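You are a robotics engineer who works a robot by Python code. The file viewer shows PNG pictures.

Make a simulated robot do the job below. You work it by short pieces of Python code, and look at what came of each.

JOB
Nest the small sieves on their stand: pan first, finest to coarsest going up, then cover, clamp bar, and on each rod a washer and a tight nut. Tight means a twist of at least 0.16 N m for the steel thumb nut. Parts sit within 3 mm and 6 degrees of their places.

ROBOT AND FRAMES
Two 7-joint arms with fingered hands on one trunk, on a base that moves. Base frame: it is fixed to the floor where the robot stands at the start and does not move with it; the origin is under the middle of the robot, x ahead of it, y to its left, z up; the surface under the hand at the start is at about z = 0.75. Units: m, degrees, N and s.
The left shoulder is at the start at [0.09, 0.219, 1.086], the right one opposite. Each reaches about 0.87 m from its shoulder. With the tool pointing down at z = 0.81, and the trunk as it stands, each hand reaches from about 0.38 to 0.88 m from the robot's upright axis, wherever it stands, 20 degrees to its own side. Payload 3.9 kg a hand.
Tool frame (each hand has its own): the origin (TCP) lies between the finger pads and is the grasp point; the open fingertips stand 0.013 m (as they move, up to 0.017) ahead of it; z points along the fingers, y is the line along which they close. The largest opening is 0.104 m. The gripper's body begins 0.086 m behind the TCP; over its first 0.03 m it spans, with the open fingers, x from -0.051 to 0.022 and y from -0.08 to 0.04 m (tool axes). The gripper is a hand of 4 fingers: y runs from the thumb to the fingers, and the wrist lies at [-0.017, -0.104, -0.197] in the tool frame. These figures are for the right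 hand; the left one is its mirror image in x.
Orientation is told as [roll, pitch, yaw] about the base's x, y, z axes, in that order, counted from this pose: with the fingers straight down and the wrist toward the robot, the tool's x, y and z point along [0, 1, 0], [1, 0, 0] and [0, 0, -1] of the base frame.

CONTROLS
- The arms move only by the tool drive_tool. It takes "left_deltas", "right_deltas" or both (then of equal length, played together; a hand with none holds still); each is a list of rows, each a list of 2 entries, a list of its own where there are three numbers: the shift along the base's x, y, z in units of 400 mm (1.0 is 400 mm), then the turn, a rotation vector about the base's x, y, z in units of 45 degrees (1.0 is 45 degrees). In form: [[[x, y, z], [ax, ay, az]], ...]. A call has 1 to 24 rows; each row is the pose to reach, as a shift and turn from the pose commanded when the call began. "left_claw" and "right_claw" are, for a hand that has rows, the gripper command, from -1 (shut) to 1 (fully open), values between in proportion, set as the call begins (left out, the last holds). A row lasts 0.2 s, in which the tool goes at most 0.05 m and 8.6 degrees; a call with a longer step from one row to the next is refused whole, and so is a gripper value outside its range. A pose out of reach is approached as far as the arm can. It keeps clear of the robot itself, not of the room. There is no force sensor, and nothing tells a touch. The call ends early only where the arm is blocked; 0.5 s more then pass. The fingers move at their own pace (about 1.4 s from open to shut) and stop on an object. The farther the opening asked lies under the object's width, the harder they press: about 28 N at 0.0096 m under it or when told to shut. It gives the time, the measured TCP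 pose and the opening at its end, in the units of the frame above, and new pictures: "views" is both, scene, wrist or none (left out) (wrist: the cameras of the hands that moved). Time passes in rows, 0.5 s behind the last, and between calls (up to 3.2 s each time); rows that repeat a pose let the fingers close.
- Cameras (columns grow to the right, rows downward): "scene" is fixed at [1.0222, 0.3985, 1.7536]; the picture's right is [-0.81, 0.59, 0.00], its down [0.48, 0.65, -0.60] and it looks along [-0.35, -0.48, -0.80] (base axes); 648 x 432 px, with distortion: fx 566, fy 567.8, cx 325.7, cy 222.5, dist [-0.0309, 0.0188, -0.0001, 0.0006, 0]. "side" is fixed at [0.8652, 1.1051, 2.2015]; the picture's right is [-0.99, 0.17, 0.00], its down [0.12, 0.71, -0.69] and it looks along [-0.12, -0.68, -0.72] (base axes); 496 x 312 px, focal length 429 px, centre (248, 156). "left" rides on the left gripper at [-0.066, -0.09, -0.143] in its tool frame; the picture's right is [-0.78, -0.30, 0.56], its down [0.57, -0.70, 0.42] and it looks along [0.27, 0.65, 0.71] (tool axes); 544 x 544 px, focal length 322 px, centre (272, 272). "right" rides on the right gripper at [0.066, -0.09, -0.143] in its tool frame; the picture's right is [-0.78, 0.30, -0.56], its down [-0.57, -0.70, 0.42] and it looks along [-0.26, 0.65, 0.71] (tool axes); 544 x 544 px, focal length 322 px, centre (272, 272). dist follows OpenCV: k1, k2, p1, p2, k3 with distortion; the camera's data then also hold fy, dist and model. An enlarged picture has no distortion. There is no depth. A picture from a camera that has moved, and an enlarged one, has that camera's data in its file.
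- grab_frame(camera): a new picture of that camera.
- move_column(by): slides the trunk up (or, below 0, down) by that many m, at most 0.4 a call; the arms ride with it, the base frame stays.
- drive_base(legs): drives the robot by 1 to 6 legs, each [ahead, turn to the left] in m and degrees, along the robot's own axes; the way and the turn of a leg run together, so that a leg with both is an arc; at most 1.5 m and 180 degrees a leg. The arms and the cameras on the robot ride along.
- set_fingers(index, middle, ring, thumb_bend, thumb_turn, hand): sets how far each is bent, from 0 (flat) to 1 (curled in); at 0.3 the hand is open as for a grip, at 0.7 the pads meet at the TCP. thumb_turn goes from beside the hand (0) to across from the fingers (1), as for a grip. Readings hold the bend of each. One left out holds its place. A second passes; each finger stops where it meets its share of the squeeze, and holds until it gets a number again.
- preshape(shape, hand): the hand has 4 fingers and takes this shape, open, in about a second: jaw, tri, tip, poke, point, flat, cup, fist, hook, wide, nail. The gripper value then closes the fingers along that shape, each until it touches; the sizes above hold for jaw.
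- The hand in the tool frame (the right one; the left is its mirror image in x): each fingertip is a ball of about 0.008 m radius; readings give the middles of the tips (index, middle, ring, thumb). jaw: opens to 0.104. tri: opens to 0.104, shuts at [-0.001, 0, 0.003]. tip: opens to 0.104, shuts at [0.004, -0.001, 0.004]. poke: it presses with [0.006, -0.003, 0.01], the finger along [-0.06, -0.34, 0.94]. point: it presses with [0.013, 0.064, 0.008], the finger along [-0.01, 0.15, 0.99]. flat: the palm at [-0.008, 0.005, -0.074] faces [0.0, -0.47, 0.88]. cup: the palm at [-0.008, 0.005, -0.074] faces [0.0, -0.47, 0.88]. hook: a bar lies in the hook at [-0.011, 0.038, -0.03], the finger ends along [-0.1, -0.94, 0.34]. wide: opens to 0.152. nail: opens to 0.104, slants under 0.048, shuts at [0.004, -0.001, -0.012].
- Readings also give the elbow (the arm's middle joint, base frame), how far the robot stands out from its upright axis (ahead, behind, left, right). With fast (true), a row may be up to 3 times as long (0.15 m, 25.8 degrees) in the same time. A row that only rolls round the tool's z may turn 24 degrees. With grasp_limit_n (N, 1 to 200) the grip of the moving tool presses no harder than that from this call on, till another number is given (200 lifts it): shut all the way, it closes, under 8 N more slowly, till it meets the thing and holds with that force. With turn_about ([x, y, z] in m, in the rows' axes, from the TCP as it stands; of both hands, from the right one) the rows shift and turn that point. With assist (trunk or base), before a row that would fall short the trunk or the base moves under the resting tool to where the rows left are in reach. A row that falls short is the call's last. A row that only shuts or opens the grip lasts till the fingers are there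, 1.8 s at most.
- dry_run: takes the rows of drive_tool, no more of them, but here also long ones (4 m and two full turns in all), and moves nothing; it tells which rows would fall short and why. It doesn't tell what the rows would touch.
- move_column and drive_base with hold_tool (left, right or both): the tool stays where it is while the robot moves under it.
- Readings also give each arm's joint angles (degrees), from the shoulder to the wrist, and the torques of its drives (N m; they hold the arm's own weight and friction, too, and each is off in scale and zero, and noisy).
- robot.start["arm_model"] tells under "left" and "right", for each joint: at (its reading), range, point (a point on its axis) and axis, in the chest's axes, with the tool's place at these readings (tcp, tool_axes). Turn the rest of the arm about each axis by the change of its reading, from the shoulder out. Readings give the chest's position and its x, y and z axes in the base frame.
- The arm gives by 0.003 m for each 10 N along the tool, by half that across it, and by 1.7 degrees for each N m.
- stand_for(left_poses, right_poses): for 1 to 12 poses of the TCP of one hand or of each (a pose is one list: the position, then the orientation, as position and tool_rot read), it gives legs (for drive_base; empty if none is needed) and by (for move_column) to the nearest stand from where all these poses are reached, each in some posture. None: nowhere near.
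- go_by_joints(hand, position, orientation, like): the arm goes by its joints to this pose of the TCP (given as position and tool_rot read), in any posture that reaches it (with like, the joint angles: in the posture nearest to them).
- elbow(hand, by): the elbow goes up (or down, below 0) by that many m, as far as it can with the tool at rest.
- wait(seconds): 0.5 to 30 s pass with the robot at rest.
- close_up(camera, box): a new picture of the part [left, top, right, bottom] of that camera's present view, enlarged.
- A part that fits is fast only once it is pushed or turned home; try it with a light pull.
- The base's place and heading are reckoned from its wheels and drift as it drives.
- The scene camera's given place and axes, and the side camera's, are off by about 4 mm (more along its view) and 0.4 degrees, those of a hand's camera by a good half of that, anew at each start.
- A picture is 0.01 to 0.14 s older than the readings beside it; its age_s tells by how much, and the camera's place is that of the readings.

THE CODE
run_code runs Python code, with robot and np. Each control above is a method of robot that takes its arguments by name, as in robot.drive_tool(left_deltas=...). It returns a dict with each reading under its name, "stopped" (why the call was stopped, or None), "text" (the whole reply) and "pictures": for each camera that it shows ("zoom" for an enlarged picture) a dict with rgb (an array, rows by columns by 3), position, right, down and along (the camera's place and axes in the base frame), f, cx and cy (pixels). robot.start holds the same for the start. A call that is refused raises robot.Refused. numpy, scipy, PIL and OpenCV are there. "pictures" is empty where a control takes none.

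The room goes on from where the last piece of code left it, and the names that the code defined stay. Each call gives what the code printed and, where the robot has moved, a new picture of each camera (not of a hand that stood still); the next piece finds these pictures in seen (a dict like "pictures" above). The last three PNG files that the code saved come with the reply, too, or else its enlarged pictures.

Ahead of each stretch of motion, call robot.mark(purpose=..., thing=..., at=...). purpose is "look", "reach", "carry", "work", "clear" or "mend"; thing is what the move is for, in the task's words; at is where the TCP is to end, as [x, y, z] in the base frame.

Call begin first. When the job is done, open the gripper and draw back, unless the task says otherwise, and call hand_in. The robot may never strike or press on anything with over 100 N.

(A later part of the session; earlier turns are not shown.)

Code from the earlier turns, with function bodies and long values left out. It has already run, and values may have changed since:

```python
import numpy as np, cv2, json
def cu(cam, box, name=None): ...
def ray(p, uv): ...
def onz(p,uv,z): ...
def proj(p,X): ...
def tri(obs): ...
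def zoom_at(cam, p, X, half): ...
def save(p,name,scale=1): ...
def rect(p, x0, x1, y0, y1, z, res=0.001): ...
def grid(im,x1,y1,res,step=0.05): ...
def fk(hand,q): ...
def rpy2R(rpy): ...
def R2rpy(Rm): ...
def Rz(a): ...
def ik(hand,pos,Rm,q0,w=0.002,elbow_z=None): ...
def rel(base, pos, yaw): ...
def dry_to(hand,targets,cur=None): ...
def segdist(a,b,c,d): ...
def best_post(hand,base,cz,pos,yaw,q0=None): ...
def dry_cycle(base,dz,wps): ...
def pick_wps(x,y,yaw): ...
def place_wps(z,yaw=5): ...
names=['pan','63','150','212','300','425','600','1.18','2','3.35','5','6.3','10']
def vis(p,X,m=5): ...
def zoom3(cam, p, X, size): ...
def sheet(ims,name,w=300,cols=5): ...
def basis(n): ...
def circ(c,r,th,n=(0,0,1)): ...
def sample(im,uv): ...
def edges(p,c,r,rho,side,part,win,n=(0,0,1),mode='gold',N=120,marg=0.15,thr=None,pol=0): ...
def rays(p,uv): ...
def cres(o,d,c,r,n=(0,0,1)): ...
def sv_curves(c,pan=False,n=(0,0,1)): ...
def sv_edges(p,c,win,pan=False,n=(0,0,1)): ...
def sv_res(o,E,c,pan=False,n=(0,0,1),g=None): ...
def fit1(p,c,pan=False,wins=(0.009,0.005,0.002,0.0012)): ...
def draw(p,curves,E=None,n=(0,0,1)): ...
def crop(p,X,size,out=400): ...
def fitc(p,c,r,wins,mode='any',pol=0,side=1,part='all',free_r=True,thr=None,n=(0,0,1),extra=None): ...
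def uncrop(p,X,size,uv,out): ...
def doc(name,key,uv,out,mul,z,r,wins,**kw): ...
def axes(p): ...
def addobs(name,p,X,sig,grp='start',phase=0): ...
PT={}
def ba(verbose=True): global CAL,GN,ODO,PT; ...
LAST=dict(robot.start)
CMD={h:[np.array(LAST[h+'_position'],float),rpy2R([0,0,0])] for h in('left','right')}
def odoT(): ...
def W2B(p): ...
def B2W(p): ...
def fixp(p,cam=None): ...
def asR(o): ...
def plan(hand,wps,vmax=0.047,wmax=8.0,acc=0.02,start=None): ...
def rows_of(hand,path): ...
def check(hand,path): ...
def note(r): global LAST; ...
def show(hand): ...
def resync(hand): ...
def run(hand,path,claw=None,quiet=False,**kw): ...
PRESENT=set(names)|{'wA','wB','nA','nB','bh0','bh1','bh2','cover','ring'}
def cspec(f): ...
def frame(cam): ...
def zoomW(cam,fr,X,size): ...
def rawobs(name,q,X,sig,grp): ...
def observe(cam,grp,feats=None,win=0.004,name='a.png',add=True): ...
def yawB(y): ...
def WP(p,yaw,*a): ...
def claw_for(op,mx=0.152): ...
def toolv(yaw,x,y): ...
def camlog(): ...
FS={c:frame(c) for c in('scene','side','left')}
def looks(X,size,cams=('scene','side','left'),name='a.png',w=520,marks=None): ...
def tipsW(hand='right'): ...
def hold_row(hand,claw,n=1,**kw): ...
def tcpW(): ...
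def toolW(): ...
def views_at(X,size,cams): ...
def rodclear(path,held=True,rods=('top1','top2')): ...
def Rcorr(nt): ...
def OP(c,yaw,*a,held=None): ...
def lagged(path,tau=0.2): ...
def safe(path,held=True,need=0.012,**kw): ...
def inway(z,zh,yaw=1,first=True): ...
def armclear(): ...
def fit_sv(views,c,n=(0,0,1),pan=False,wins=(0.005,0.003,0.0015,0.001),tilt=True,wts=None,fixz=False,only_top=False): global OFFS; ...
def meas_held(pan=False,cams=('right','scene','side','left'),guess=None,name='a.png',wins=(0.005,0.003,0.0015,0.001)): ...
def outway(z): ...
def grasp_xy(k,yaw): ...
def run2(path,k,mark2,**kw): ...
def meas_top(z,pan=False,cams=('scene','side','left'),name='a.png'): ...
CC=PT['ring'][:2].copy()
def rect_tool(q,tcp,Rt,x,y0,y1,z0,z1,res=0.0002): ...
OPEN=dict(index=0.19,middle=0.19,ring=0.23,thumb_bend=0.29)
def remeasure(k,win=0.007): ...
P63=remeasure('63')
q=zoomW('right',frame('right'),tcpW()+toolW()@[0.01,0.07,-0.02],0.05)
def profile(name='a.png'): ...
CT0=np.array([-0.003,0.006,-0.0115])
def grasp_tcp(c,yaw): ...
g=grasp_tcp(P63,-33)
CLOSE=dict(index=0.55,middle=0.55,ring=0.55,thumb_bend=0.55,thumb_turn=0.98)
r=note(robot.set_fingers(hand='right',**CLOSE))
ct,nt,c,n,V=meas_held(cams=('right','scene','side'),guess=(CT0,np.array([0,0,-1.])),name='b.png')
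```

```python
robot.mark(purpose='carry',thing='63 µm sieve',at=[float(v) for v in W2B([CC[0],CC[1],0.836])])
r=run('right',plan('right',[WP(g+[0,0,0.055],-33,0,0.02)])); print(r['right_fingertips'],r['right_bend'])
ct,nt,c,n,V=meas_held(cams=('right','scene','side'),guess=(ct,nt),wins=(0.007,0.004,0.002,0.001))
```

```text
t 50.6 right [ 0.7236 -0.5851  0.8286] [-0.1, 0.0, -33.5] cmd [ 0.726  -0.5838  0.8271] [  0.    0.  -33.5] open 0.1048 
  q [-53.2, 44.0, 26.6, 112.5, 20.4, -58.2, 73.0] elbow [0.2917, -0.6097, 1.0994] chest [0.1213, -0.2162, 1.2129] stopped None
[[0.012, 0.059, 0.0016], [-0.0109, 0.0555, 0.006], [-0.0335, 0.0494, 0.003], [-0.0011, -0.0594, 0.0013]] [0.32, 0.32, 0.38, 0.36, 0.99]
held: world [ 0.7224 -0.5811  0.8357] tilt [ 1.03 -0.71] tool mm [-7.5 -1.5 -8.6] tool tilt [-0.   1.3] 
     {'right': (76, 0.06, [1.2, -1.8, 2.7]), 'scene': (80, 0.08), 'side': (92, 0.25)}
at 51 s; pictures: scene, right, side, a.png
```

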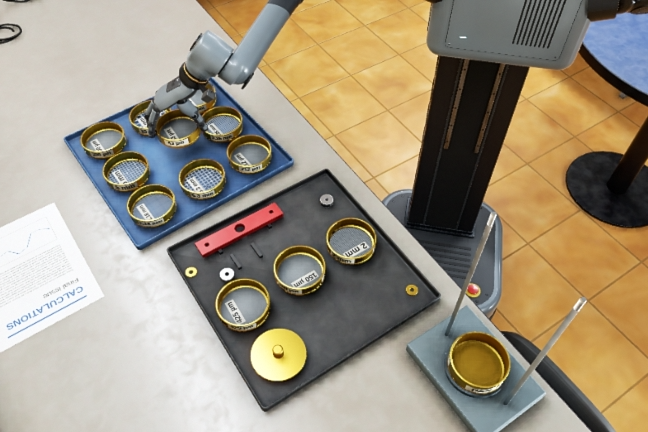

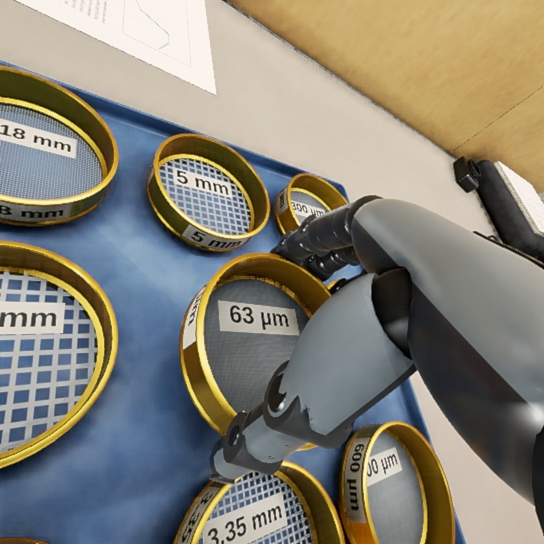

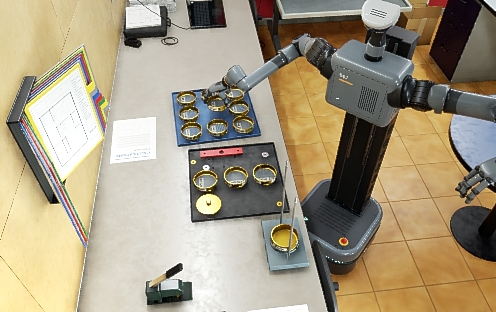

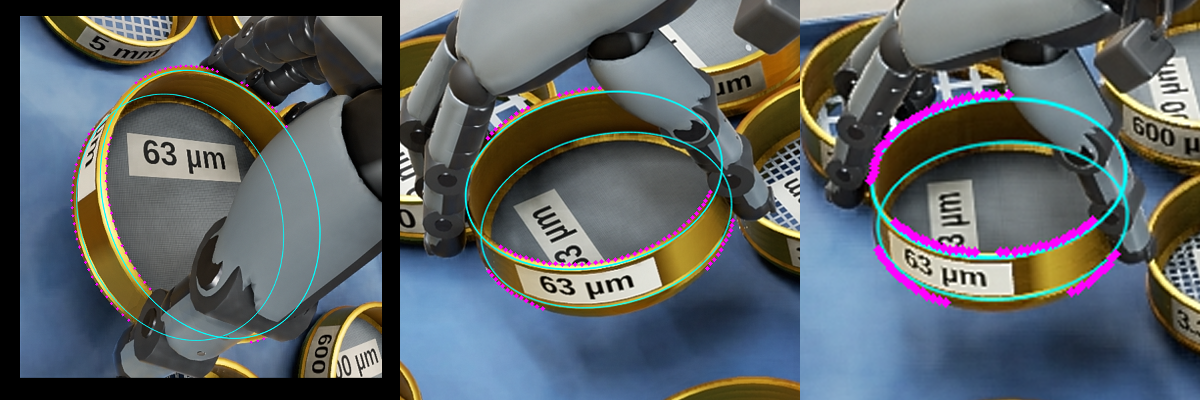

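```python
HELD=(ct,nt); PRESENT.discard('63')
q=V['scene']; cb=c-0.0296*n
for rr in (0.046,0.047,0.048):
    e=edges(q,cb,rr,0,1,'near',0.0015,n,marg=0.5); 
    if len(e): print(rr,len(e),np.round(np.percentile(cres(q['position'],rays(q,e),cb,rr,n)*1000,[25,50,75]),2))
TOP,_=meas_top(0.8205,True,cams=('scene','side'),name=None)
CC=PT['ring'][:2].copy(); print(CC)
def carry_wps(zt,pre=()):
    z=zt+0.047
    return list(pre)+inway(z,zt+0.037,0)
path=safe(plan('right',carry_wps(TOP[2],[OP([0.71,-0.27,0.86],0,0.1)])))
r=run('right',path); print(r['right_fingertips'],armclear())
ct,nt,c,n,V=meas_held(); print('off at skirt',((c-0.028*n)[:2]-TOP[:2])*1000)
```

```text
0.046 38 [0.81 0.89 0.94]
0.047 38 [0.05 0.11 0.2 ]
0.048 38 [-0.76 -0.63 -0.54]
top of stack [0.5669 0.2387 0.8205] off [-0.7  0.1 -0. ] tilt [-2.14 -0.65] {'scene': (110, 0.19), 'side': (96, 0.11)}
[0.5676 0.2386]
26 rows; clear (0.0214, 'top1', 24, 15) (0.0192, 'top1', 21, 3) every row is in reach
t 56.7 right [0.5755 0.2375 0.8495] [0.0, -1.4, -0.4] cmd [0.5753 0.2394 0.8489] [-0.  -1.3 -0.5] open 0.1033 
  q [54.6, 0.5, -58.1, 57.9, 9.3, -94.1, 101.5] elbow [0.4634, -0.1252, 1.0514] chest [0.1211, -0.2158, 1.212] stopped None
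[[0.0117, 0.0573, 0.0031], [-0.0109, 0.0555, 0.006], [-0.0341, 0.0479, 0.0042], [-0.0011, -0.0594, 0.0013]] [np.float64(0.102), np.float64(0.141)]
held: world [0.5692 0.2403 0.8584] tilt [0.43 0.51] tool mm [-5.9  0.  -9.5] tool tilt [0.5 1.7] 
     {'right': (52, 0.07, [0.4, -1.5, -0.2]), 'scene': (38, 0.06), 'side': (35, 0.12), 'left': (60, 0.14, [0.9, -0.3, -1.5])}
off at skirt [2.0678 1.2668]
at 57 s; pictures: scene, right, side, a.png
```

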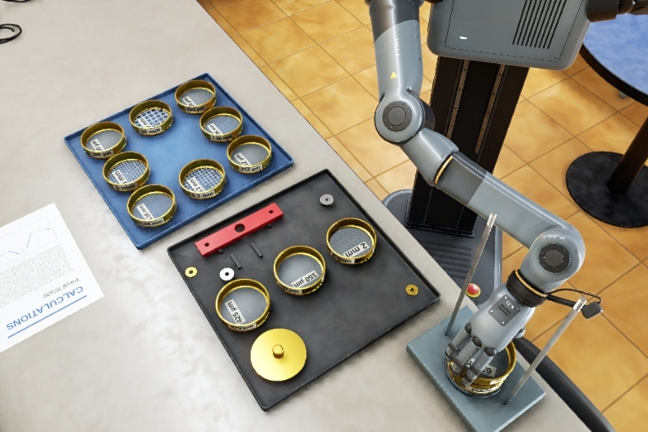

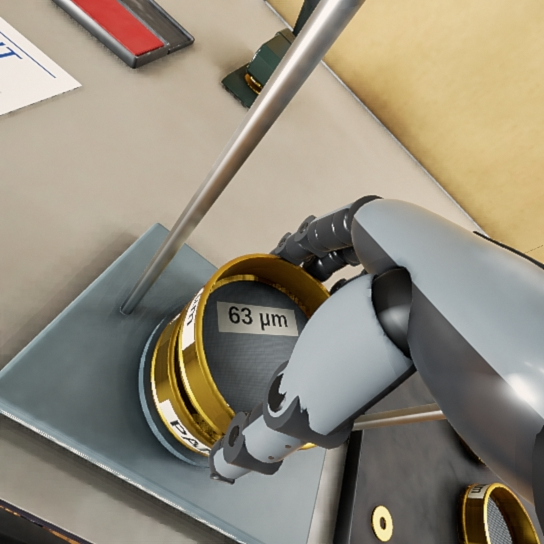

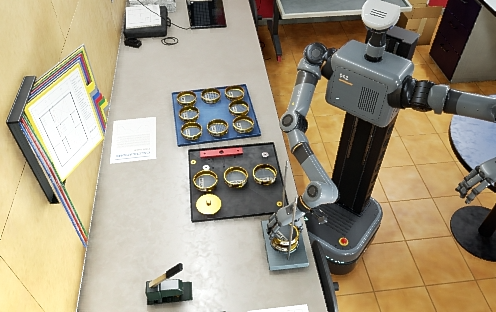

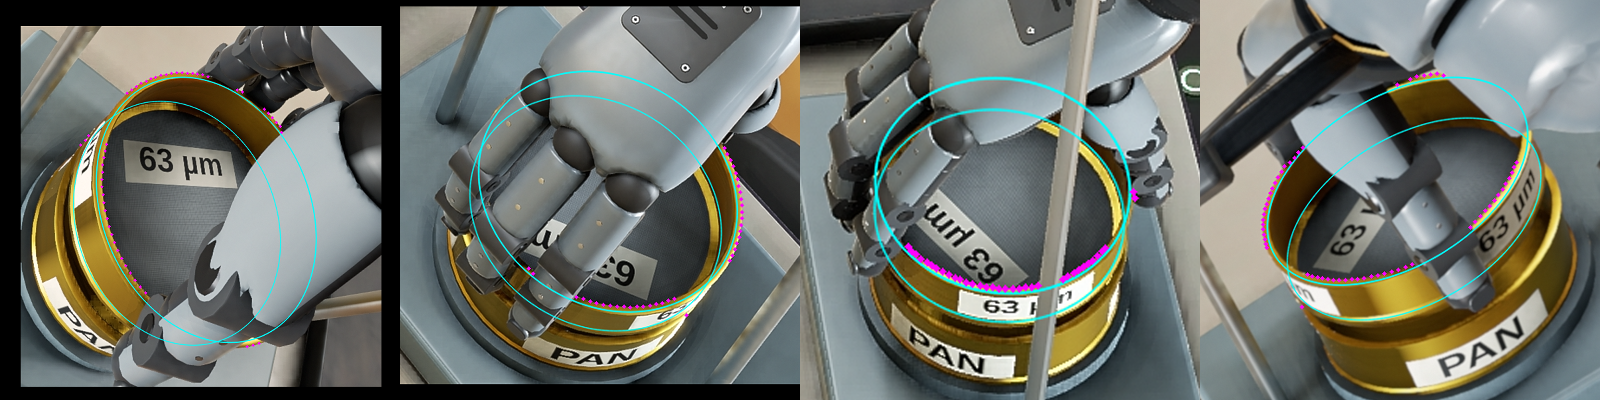

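```python
def seat(zs,xy,name='a.png'):
    path=safe(plan('right',[OP([xy[0],xy[1],zs+0.009],0,0.002,0.005),OP([xy[0],xy[1],zs-0.0005],0,0,0.005)]),need=0.011)
    run('right',path,quiet=True)
    ct,nt,c,n,V=meas_held(name=name,wins=(0.003,0.002,0.001)); d=(c-np.r_[xy,zs])*1000; print('seated off mm',np.round(d,1),'read-cmd z',round((LAST['right_position'][2]-CMD['right'][0][2])*1000,1))
    return d,n
HELD=(ct,nt)
d,n=seat(TOP[2]+0.025,(CC+TOP[:2])/2)
```

```text
3 rows; clear (0.0204, 'top2', 0, 15) (0.0202, 'top2', 0, 15) every row is in reach
held: world [0.5664 0.2394 0.8447] tilt [ 0.16 -0.22] tool mm [-5.1 -0.8 -9.3] tool tilt [0.3 1.8] 
     {'right': (50, 0.06, [0.5, -1.0, -1.1]), 'scene': (40, 0.05), 'side': (42, 0.09), 'left': (62, 0.14, [0.4, -0.1, -0.6])}
seated off mm [-0.8  0.8 -0.8] read-cmd z -0.2
at 58 s; pictures: scene, right, side, a.png
```

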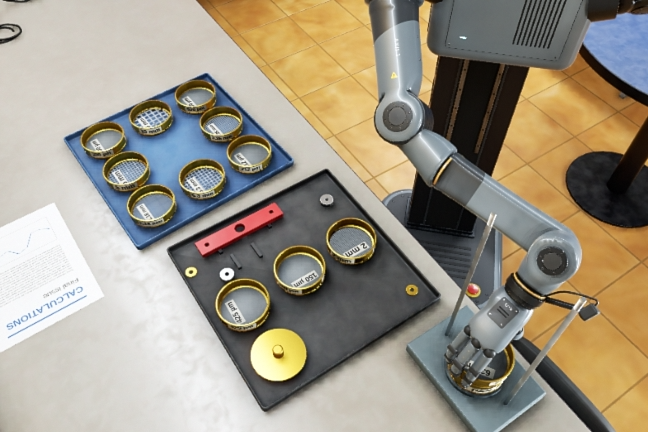

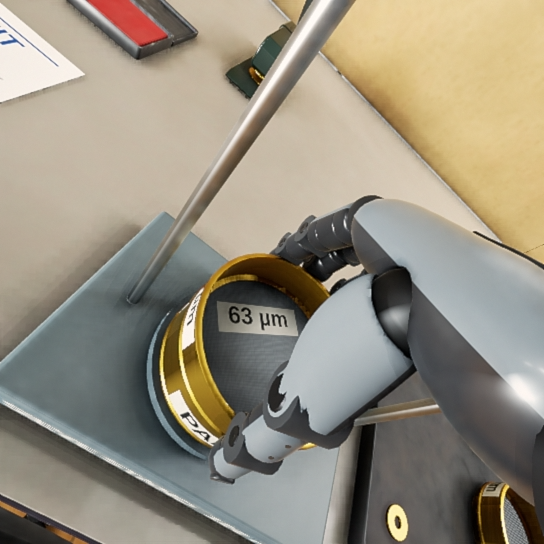

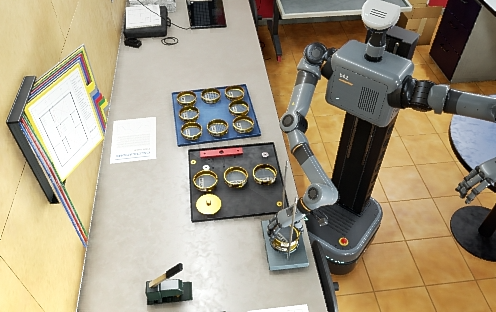

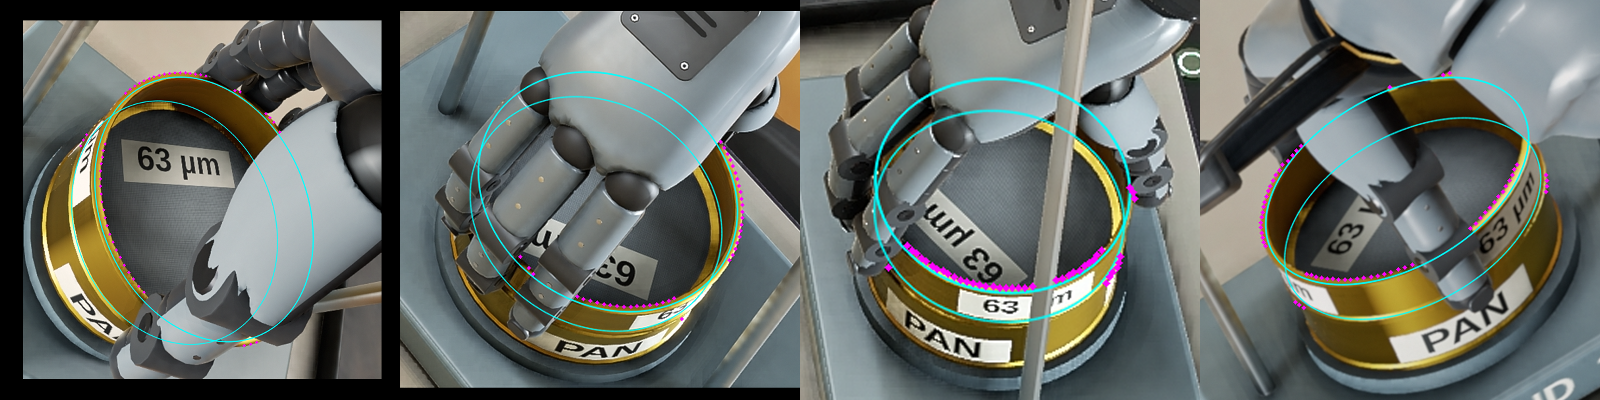

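```python
OPEN=dict(index=0.20,middle=0.20,ring=0.24,thumb_bend=0.28,thumb_turn=0.98)
CT0=np.array([-0.005,0.004,-0.0115]); NOM=(np.array([-0.006,-0.001,-0.009]),np.array([0.005,0.028,-1.0])/np.linalg.norm([0.005,0.028,1]))
LBL={k:(k+' µm sieve' if k in('63','150','212','300','425','600') else k+' mm sieve') for k in names}; LBL['pan']='pan'
def fclear(k,yaw):
    g=grasp_tcp(PT[k],yaw); Rm=rpy2R([0,0,yaw]); F=[g+Rm@np.array(t) for t in[(0.014,0.072,0),(-0.011,0.075,0),(-0.036,0.069,0),(0,-0.065,0)]]
    return min([np.linalg.norm((f-PT[o])[:2])-0.0523-0.009 for f in F for o in names if o!=k and o in PRESENT]+[1])
def fl(p): return [float(v) for v in W2B(p)]
def outway(z):
    p=tcpW(); b=toolW()@np.array([0,-0.003,0])
    return [WP([p[0]+b[0],p[1]+b[1],z],0,0.012,0.025),WP([0.44,0.24,z],8,0.045,0.04),WP([0.435,0.085,z],22,0.06)]
def release(prev):
    robot.mark(purpose='clear',thing=LBL[prev],at=fl(tcpW()+[-0.13,0,0.04]))
    r=note(robot.set_fingers(hand='right',**OPEN)); print('open',r['right_fingertips'])
    if r['right_fingertips'][1][1]<0.068: raise RuntimeError('fingers not open')
def fetch(k,yaw,vias):
    global HELD,TOP
    z=tcpW()[2]+0.040; g=grasp_tcp(PT[k],yaw); print('finger room',round(fclear(k,yaw),4))
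    w=outway(z)+[WP(*v) for v in vias]+[WP([g[0],g[1],0.845],yaw,0.025),WP([g[0],g[1],0.80],yaw,0.002,0.03),WP(g,yaw,0,0.012)]
    path=safe(plan('right',w),held=False)
    robot.mark(purpose='reach',thing=LBL[k],at=fl(g))
    run('right',path)
    TOP,nn=meas_top(TOP[2]+0.025,name='b.png')
    if LAST['right_position'][2]-CMD['right'][0][2]>0.0035: raise RuntimeError('hand rests on something')
    r=note(robot.set_fingers(hand='right',**CLOSE)); print('shut',r['right_fingertips'],r['right_position'])
    if r['right_fingertips'][3][1]<-0.0645 or r['right_position'][2]-CMD['right'][0][2]>0.004: raise RuntimeError('odd grip')
    robot.mark(purpose='carry',thing=LBL[k],at=fl([CC[0],CC[1],TOP[2]+0.016]))
    r=run('right',plan('right',[WP(g+[0,0,0.05],yaw,0,0.02)]),quiet=True); print('lifted',r['right_fingertips'])
    PRESENT.discard(k)
    ct,nt,c,n,V=meas_held(cams=('right','scene','side'),guess=NOM,wins=(0.006,0.004,0.002,0.001)); HELD=(ct,nt)
    if np.linalg.norm(ct-NOM[0])>0.006 or np.degrees(np.linalg.norm(nt[:2]))>6: raise RuntimeError('odd hold')
print([(y,round(fclear('150',y),4)) for y in(35,42,48,55)])
release('63')
fetch('150',48,[([0.58,0.0,0.87],35,0.08)])
```

```text
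[(35, np.float64(0.0027)), (42, np.float64(0.0068)), (48, np.float64(0.0117)), (55, np.float64(0.0185))]
open [[0.0137, 0.073, -0.0041], [-0.0114, 0.0761, 0.0012], [-0.0355, 0.0668, -0.0037], [0.0026, -0.0634, 0.0003]]
finger room 0.0117
19 rows; clear (0.0283, 'top1', 0, 8) (0.0186, 'top1', 6, 3) every row is in reach
t 63.2 right [ 0.6951 -0.1299  0.7745] [-0.1, 0.0, 47.5] cmd [ 0.696  -0.13    0.7721] [ 0.   0.  47.5] open 0.1211 
  q [3.5, 74.4, -45.1, 114.5, 18.0, -36.2, 60.8] elbow [0.5287, -0.5176, 1.1149] chest [0.1208, -0.217, 1.2098] stopped None
top of stack [0.5689 0.2392 0.8445] off [ 1.4  0.5 -1. ] tilt [-0.3  -0.42] {'scene': (100, 0.08), 'side': (82, 0.1), 'left': (101, 0.16, [5.0, -0.9, -4.4])}
shut [[0.0126, 0.0603, 0.0025], [-0.011, 0.0578, 0.0058], [-0.0337, 0.0512, 0.0026], [-0.0004, -0.0612, 0.0008]] [0.6952, -0.131, 0.7753]
lifted [[0.0122, 0.0608, 0.0022], [-0.0109, 0.0588, 0.006], [-0.0337, 0.0512, 0.0026], [0.0052, -0.0581, 0.0022]]
held: world [ 0.6981 -0.1247  0.8313] tilt [ 0.49 -0.6 ] tool mm [-5.1  1.2 -9.1] tool tilt [-0.8 -0.1] 
     {'right': (47, 0.05, [1.6, -0.6, 0.5]), 'scene': (70, 0.09), 'side': (73, 0.3)}
at 66 s; pictures: scene, right, side, b.png, a.png
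```

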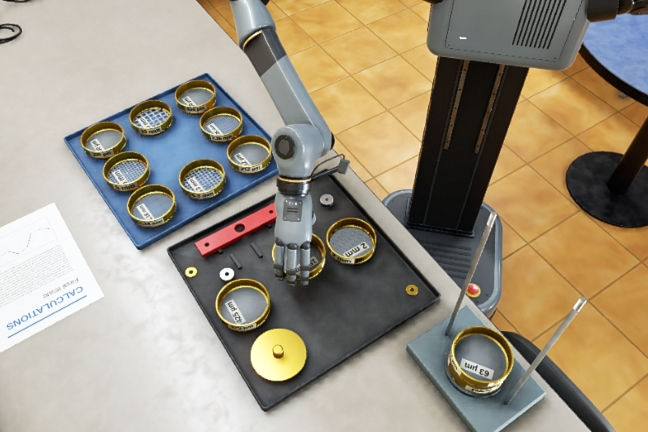

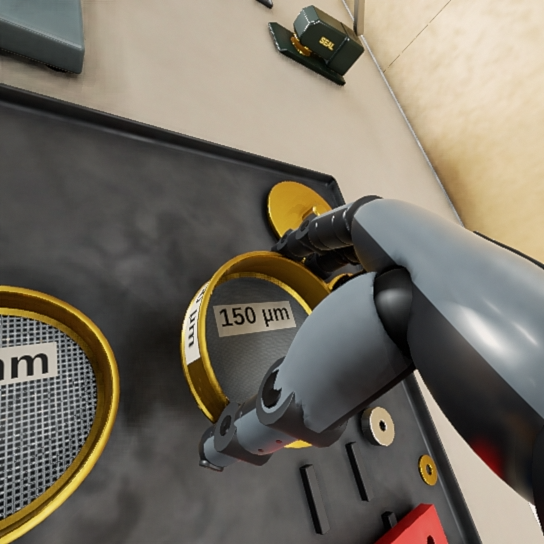

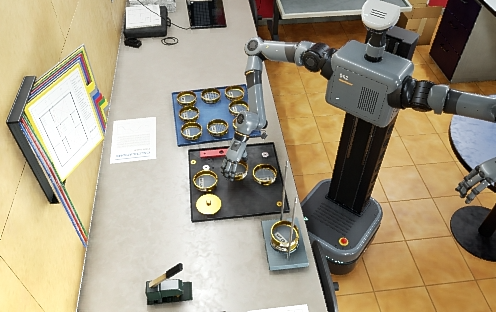

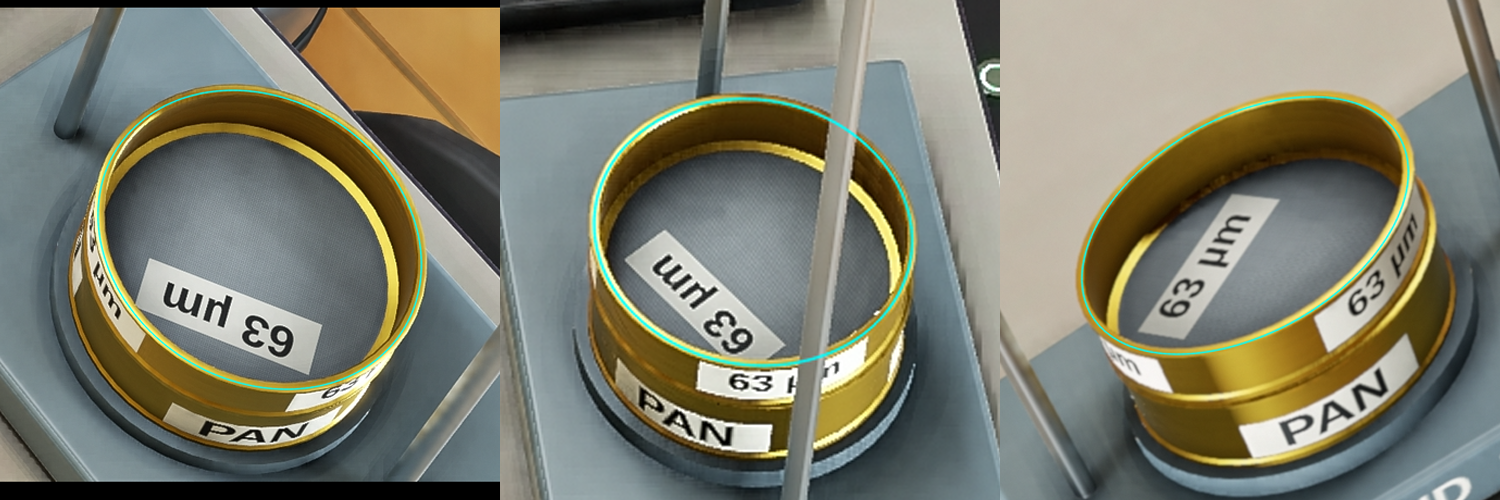

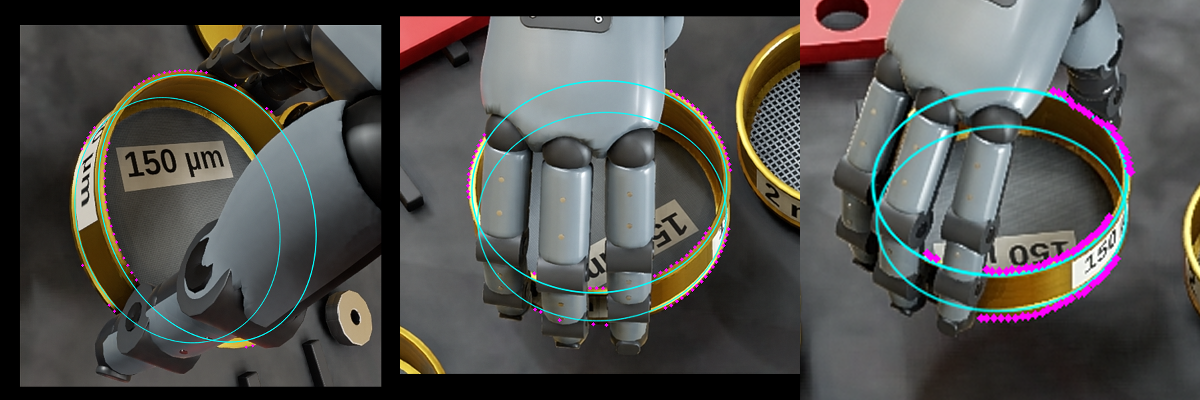

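```python
PITCH=0.024; BIAS=np.array([-0.001,0.0])
def bring(k,pre=(),first=True):
    global HELD
    zs=TOP[2]+PITCH; z=zs+0.023
    w=[OP(*v) for v in pre]+([OP([0.58,0.02,z],28,0.06)] if first else [])+[OP([0.44,0.085,z],22,0.06),OP([0.445,0.236,z],8,0.05,0.038),OP([TOP[0],TOP[1],z],0,0.012,0.035),OP([TOP[0],TOP[1],zs+0.013],0,0,0.015)]
    run('right',safe(plan('right',w))); print(armclear(),LAST['right_fingertips'])
    ct,nt,c,n,V=meas_held(name='b.png'); off=((c-0.028*n)[:2]-TOP[:2])*1000; print('off at skirt',off)
    if np.linalg.norm(ct-HELD[0])>0.005 or np.degrees(np.linalg.norm(n[:2]))>3.5: raise RuntimeError('sieve moved in the hand')
    HELD=(ct,nt); xy=CC+BIAS; e=(TOP[:2]*2+xy)/3
    path=safe(plan('right',[OP([e[0],e[1],zs+0.009],0,0.002,0.005),OP([e[0],e[1],zs+0.003],0,0.002,0.005),OP([xy[0],xy[1],zs-0.0003],0,0,0.004)]),need=0.011)
    run('right',path,quiet=True)
    ct,nt,c,n,V=meas_held(name='a.png',wins=(0.003,0.002,0.001)); d=(c-np.r_[CC,zs])*1000; print('seated, from axis mm',np.round(d,1),'read-cmd z',round((LAST['right_position'][2]-CMD['right'][0][2])*1000,1))
    if d[2]>1.8 or np.degrees(np.linalg.norm(n[:2]))>1.8: raise RuntimeError('not seated')
bring('150')
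```

```text
17 rows; clear (0.0211, 'top2', 16, 15) (0.0202, 'top1', 13, 3) every row is in reach
t 69.5 right [0.5717 0.2363 0.8725] [-0.9, 0.1, -0.5] cmd [0.5737 0.2375 0.8723] [-0.8  0.1 -0.5] open 0.1032 
  q [56.5, 2.1, -57.5, 61.3, 12.7, -97.8, 100.6] elbow [0.4755, -0.1269, 1.06] chest [0.1202, -0.2165, 1.2113] stopped None
[np.float64(0.097), np.float64(0.138)] [[0.0122, 0.0608, 0.0022], [-0.0109, 0.0588, 0.006], [-0.0337, 0.0512, 0.0026], [0.0048, -0.0567, 0.0024]]
held: world [0.5689 0.2379 0.8812] tilt [1.03 0.13] tool mm [-6.4  1.2 -8.8] tool tilt [-0.6  0.9] 
     {'right': (62, 0.06, [-0.4, -1.1, 0.2]), 'scene': (55, 0.06), 'side': (57, 0.21), 'left': (60, 0.2, [1.5, 0.1, -0.8])}
off at skirt [-0.5753 -1.3453]
4 rows; clear (0.0212, 'top1', 0, 15) (0.0211, 'top1', 0, 15) every row is in reach
held: world [0.5672 0.2396 0.8673] tilt [-0.43 -1.91] tool mm [-5.4  1.8 -7.9] tool tilt [-2.5  0.5] 
     {'right': (57, 0.21, [0.5, -0.8, 1.1]), 'scene': (53, 0.18), 'side': (53, 0.23), 'left': (71, 0.2, [-0.5, -0.1, 0.5])}
seated, from axis mm [-0.4  1.  -1.2] read-cmd z -0.2
Traceback (most recent call last):
  File "code46", line 15, in <module>
    bring('150')
    ~~~~~^^^^^^^
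  File "code46", line 14, in bring
    if d[2]>1.8 or np.degrees(np.linalg.norm(n[:2]))>1.8: raise RuntimeError('not seated')
                                                          ^^^^^^^^^^^^^^^^^^^^^^^^^^^^^^^^
RuntimeError: not seated
at 71 s; pictures: scene, right, side, b.png, a.png
```

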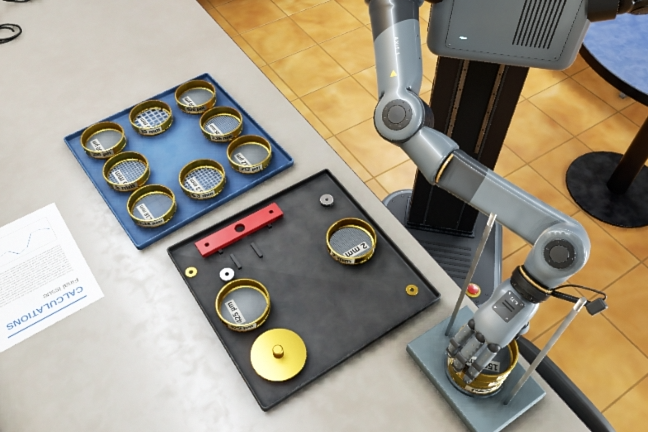

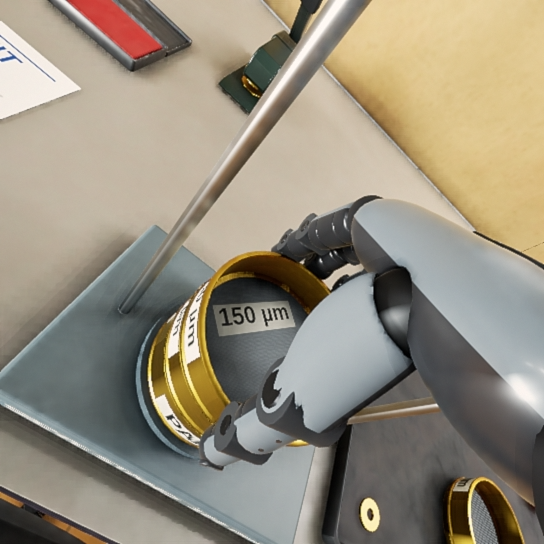

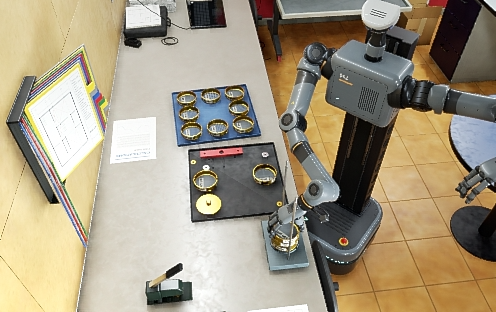

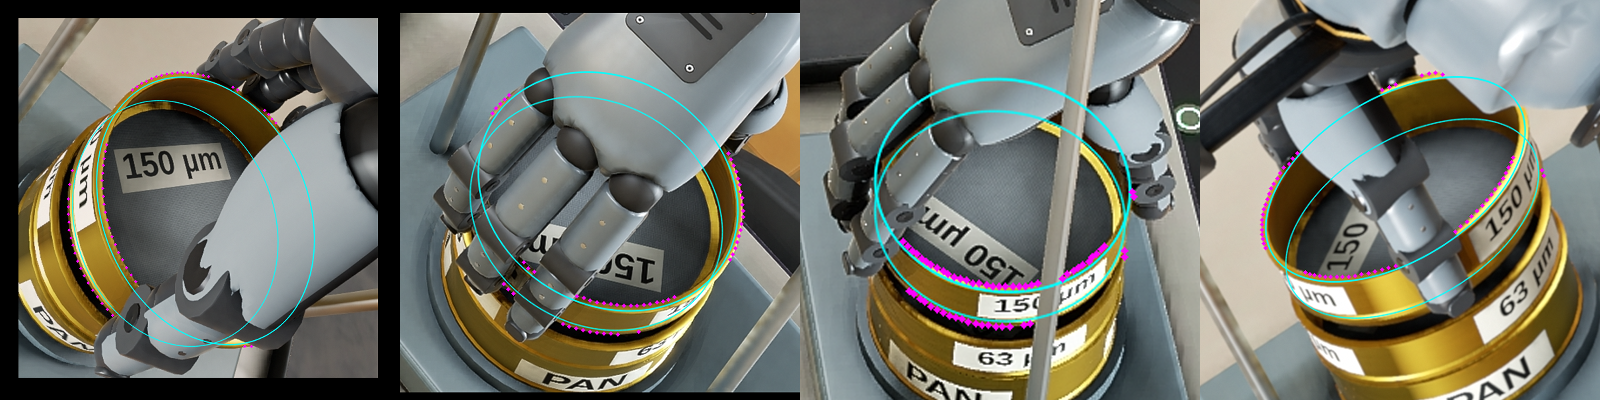

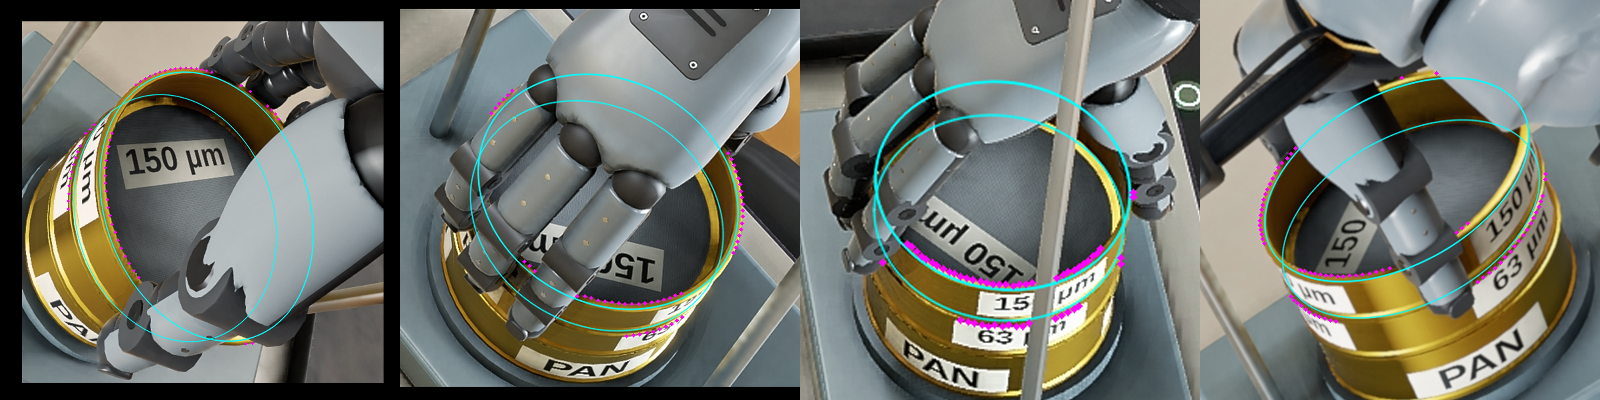

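```python
def meas_held(pan=False,cams=('right','scene','side','left'),guess=None,name='a.png',wins=(0.005,0.003,0.0015,0.001),only_top=False):
    g=guess if guess is not None else HELD
    c0=tcpW()+toolW()@g[0]; n0=toolW()@g[1]
    V=views_at(c0-[0,0,0.012],0.07,cams)
    c,n,EE,info=fit_sv(V,c0,n0,pan,wins,only_top=only_top)
    ct=toolW().T@(c-tcpW()); nt=toolW().T@n
    print('held: world',c,'tilt',np.round(np.degrees(n[:2]),2),'tool mm',np.round(ct*1000,1),'tool tilt',np.round(np.degrees(nt[:2]),1),'\n    ',info)
    if name: sheet([crop(dict(V[k],rgb=draw(V[k],sv_curves(c+OFFS[k],pan,n)[:1 if only_top else 2],EE[k],n)),c-[0,0,0.012],0.08,340) for k in V],name,340,len(V))
    return ct,nt,c,n,V
ct,nt,c,n,V=meas_held(only_top=True,wins=(0.003,0.002,0.001)); print((c-np.r_[CC,TOP[2]+PITCH])*1000)
```

```text
held: world [0.5673 0.2395 0.869 ] tilt [-0.19  0.1 ] tool mm [-5.6  1.9 -9.6] tool tilt [-0.5  0.7] 
     {'right': (43, 0.05, [0.7, -0.9, 0.1]), 'scene': (41, 0.08), 'side': (33, 0.07), 'left': (56, 0.11, [1.1, -0.1, -1.1])}
[-0.2658  0.8306  0.4975]
at 71 s; pictures: a.png
```

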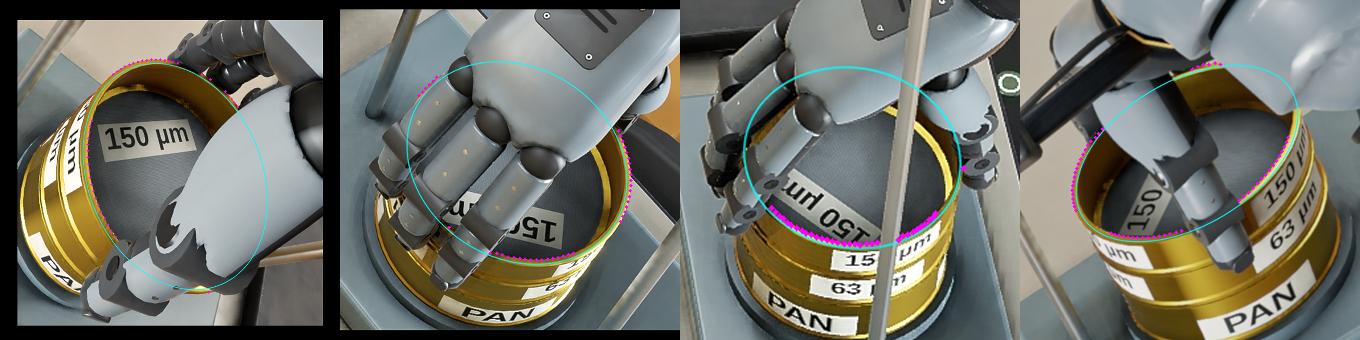

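```python
Sf=fixp(frame('scene')); Df=fixp(frame('side'))
ims=[]
for X in [(0.545,-0.385,0.76),(0.94,-0.375,0.76),(0.945,-0.785,0.76),(0.555,-0.79,0.76),(0.51,0.08,0.76),(0.91,0.06,0.76),(0.895,-0.34,0.76),(0.495,-0.325,0.76)]:
    row=[]
    for cam in('scene','side'):
        q=zoomW(cam,FS[cam],np.array(X),0.05); im=rect(q,X[0]-0.035,X[0]+0.035,X[1]-0.035,X[1]+0.035,0.762,0.00035)[:200,:200]
        row.append(grid(im,X[0]+0.035,X[1]+0.035,0.00035,0.02))
    ims.append(np.vstack(row))
save(np.hstack(ims),'a.png')
```

```text
at 71 s; pictures: a.png
```

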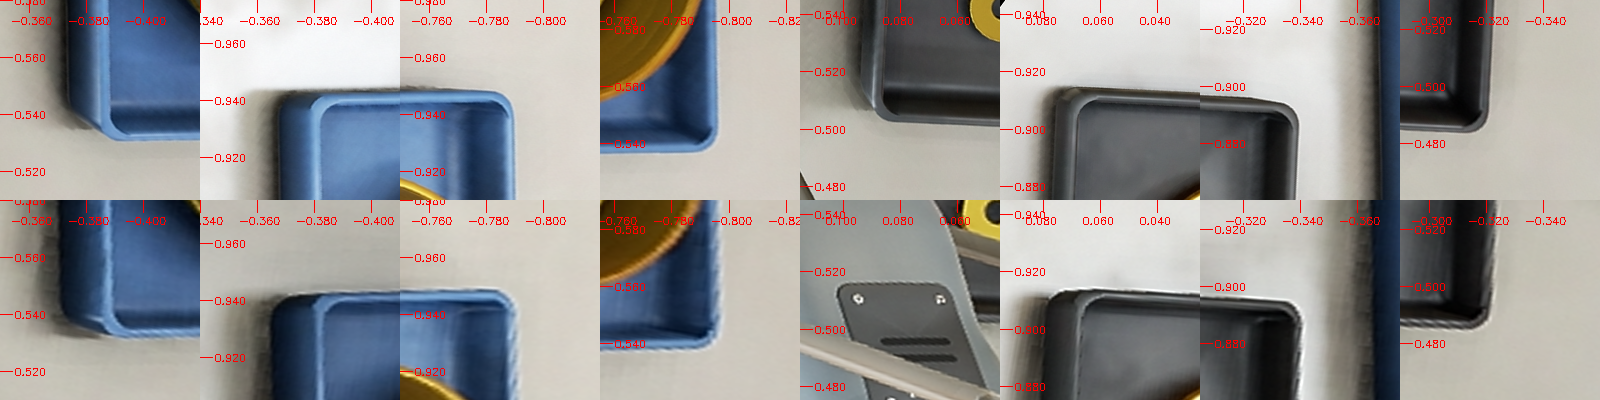

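```python
BLUE=np.array([(0.535,-0.389),(0.940,-0.383),(0.945,-0.787),(0.541,-0.792)]); BLACK=np.array([(0.507,0.085),(0.910,0.066),(0.892,-0.336),(0.488,-0.318)])
def rimdist(p):
    best=9
    for T in(BLUE,BLACK):
        for i in range(4):
            a,b=T[i],T[(i+1)%4]; u=b-a; s=np.clip((p[:2]-a)@u/(u@u),0,1); best=min(best,np.linalg.norm(p[:2]-a-s*u))
    return np.hypot(best,max(0,p[2]-0.764))
def fclear(k,yaw):
    g=grasp_tcp(PT[k],yaw); Rm=rpy2R([0,0,yaw]); F=[g+Rm@np.array(t) for t in[(0.014,0.072,-0.003),(-0.011,0.075,0.002),(-0.036,0.068,-0.003),(0,-0.067,0)]]
    return min([np.linalg.norm((f-PT[o])[:2])-0.0523-0.009 for f in F for o in names if o!=k and o in PRESENT]+[rimdist(f)-0.008 for f in F])
def bring(k,pre=(),first=True):
    global HELD
    zs=TOP[2]+PITCH; z=zs+0.023
    w=[OP(*v) for v in pre]+([OP([0.58,0.02,z],28,0.06)] if first else [])+[OP([0.44,0.085,z],22,0.06),OP([0.445,0.236,z],8,0.05,0.038),OP([TOP[0],TOP[1],z],0,0.012,0.035),OP([TOP[0],TOP[1],zs+0.013],0,0,0.015)]
    run('right',safe(plan('right',w))); print(armclear(),LAST['right_fingertips'])
    ct,nt,c,n,V=meas_held(name=None,only_top=True); off=((c-0.028*n)[:2]-TOP[:2])*1000; print('off at skirt',off)
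    if np.linalg.norm(ct-HELD[0])>0.005 or np.degrees(np.linalg.norm(n[:2]))>3.5: raise RuntimeError('sieve moved in the hand')
    HELD=(ct,nt); xy=CC+BIAS; e=(TOP[:2]*2+xy)/3
    path=safe(plan('right',[OP([e[0],e[1],zs+0.009],0,0.002,0.005),OP([e[0],e[1],zs+0.003],0,0.002,0.005),OP([xy[0],xy[1],zs-0.0003],0,0,0.004)]),need=0.011)
    run('right',path,quiet=True)
    ct,nt,c,n,V=meas_held(name='c.png',wins=(0.003,0.002,0.001),only_top=True); d=(c-np.r_[CC,zs])*1000; print('seated, from axis mm',np.round(d,1),'read-cmd z',round((LAST['right_position'][2]-CMD['right'][0][2])*1000,1))
    if d[2]>1.8 or np.degrees(np.linalg.norm(n[:2]))>1.8: raise RuntimeError('not seated')
print([(y,round(float(fclear('212',y)),4)) for y in range(-50,70,10)])
OPEN['thumb_bend']=0.25
release('150')
fetch('212',-35,[([0.58,0.01,0.90],25,0.08),([0.68,-0.25,0.88],0,0.1)])
```

```text
[(-50, -0.0004), (-40, 0.0073), (-30, 0.0015), (-20, -0.0032), (-10, -0.0033), (0, -0.0037), (10, -0.0041), (20, -0.0033), (30, -0.0041), (40, -0.0003), (50, 0.0044), (60, 0.0031)]
open [[0.0144, 0.07, -0.003], [-0.0114, 0.0769, 0.0009], [-0.0359, 0.068, -0.0022], [0.0028, -0.0652, 0.0004]]
finger room 0.0052
26 rows; clear (0.029, 'top1', 2, 7) (0.0189, 'top1', 6, 3) every row is in reach
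t 78.1 right [ 0.6102 -0.459   0.7724] [0.0, -0.1, -35.4] cmd [ 0.6098 -0.4579  0.7721] [  0.    0.  -35.5] open 0.1231 
  q [-55.1, 28.4, 5.2, 127.7, -10.0, -67.0, 88.6] elbow [0.2215, -0.572, 1.0579] chest [0.1209, -0.217, 1.2114] stopped None
top of stack [0.5681 0.2397 0.8685] off [ 0.5  1.1 -0.9] tilt [-0.22 -0.46] {'scene': (86, 0.09), 'side': (83, 0.1), 'left': (101, 0.21, [4.8, -0.7, -5.2])}
shut [[0.0125, 0.0621, 0.0012], [-0.0111, 0.0584, 0.0071], [-0.0343, 0.0514, 0.0027], [-0.0017, -0.0593, 0.0008]] [0.611, -0.4593, 0.7742]
lifted [[0.0125, 0.0615, 0.0016], [-0.0112, 0.057, 0.0077], [-0.0341, 0.05, 0.0033], [-0.0002, -0.0611, 0.0008]]
held: world [ 0.6056 -0.4568  0.8314] tilt [ 0.85 -0.35] tool mm [-7.6 -0.4 -9.4] tool tilt [0.2 0.9] 
     {'right': (74, 0.07, [1.2, -1.0, 0.5]), 'scene': (90, 0.09), 'side': (96, 0.23)}
at 81 s; pictures: scene, right, side, b.png, a.png
```

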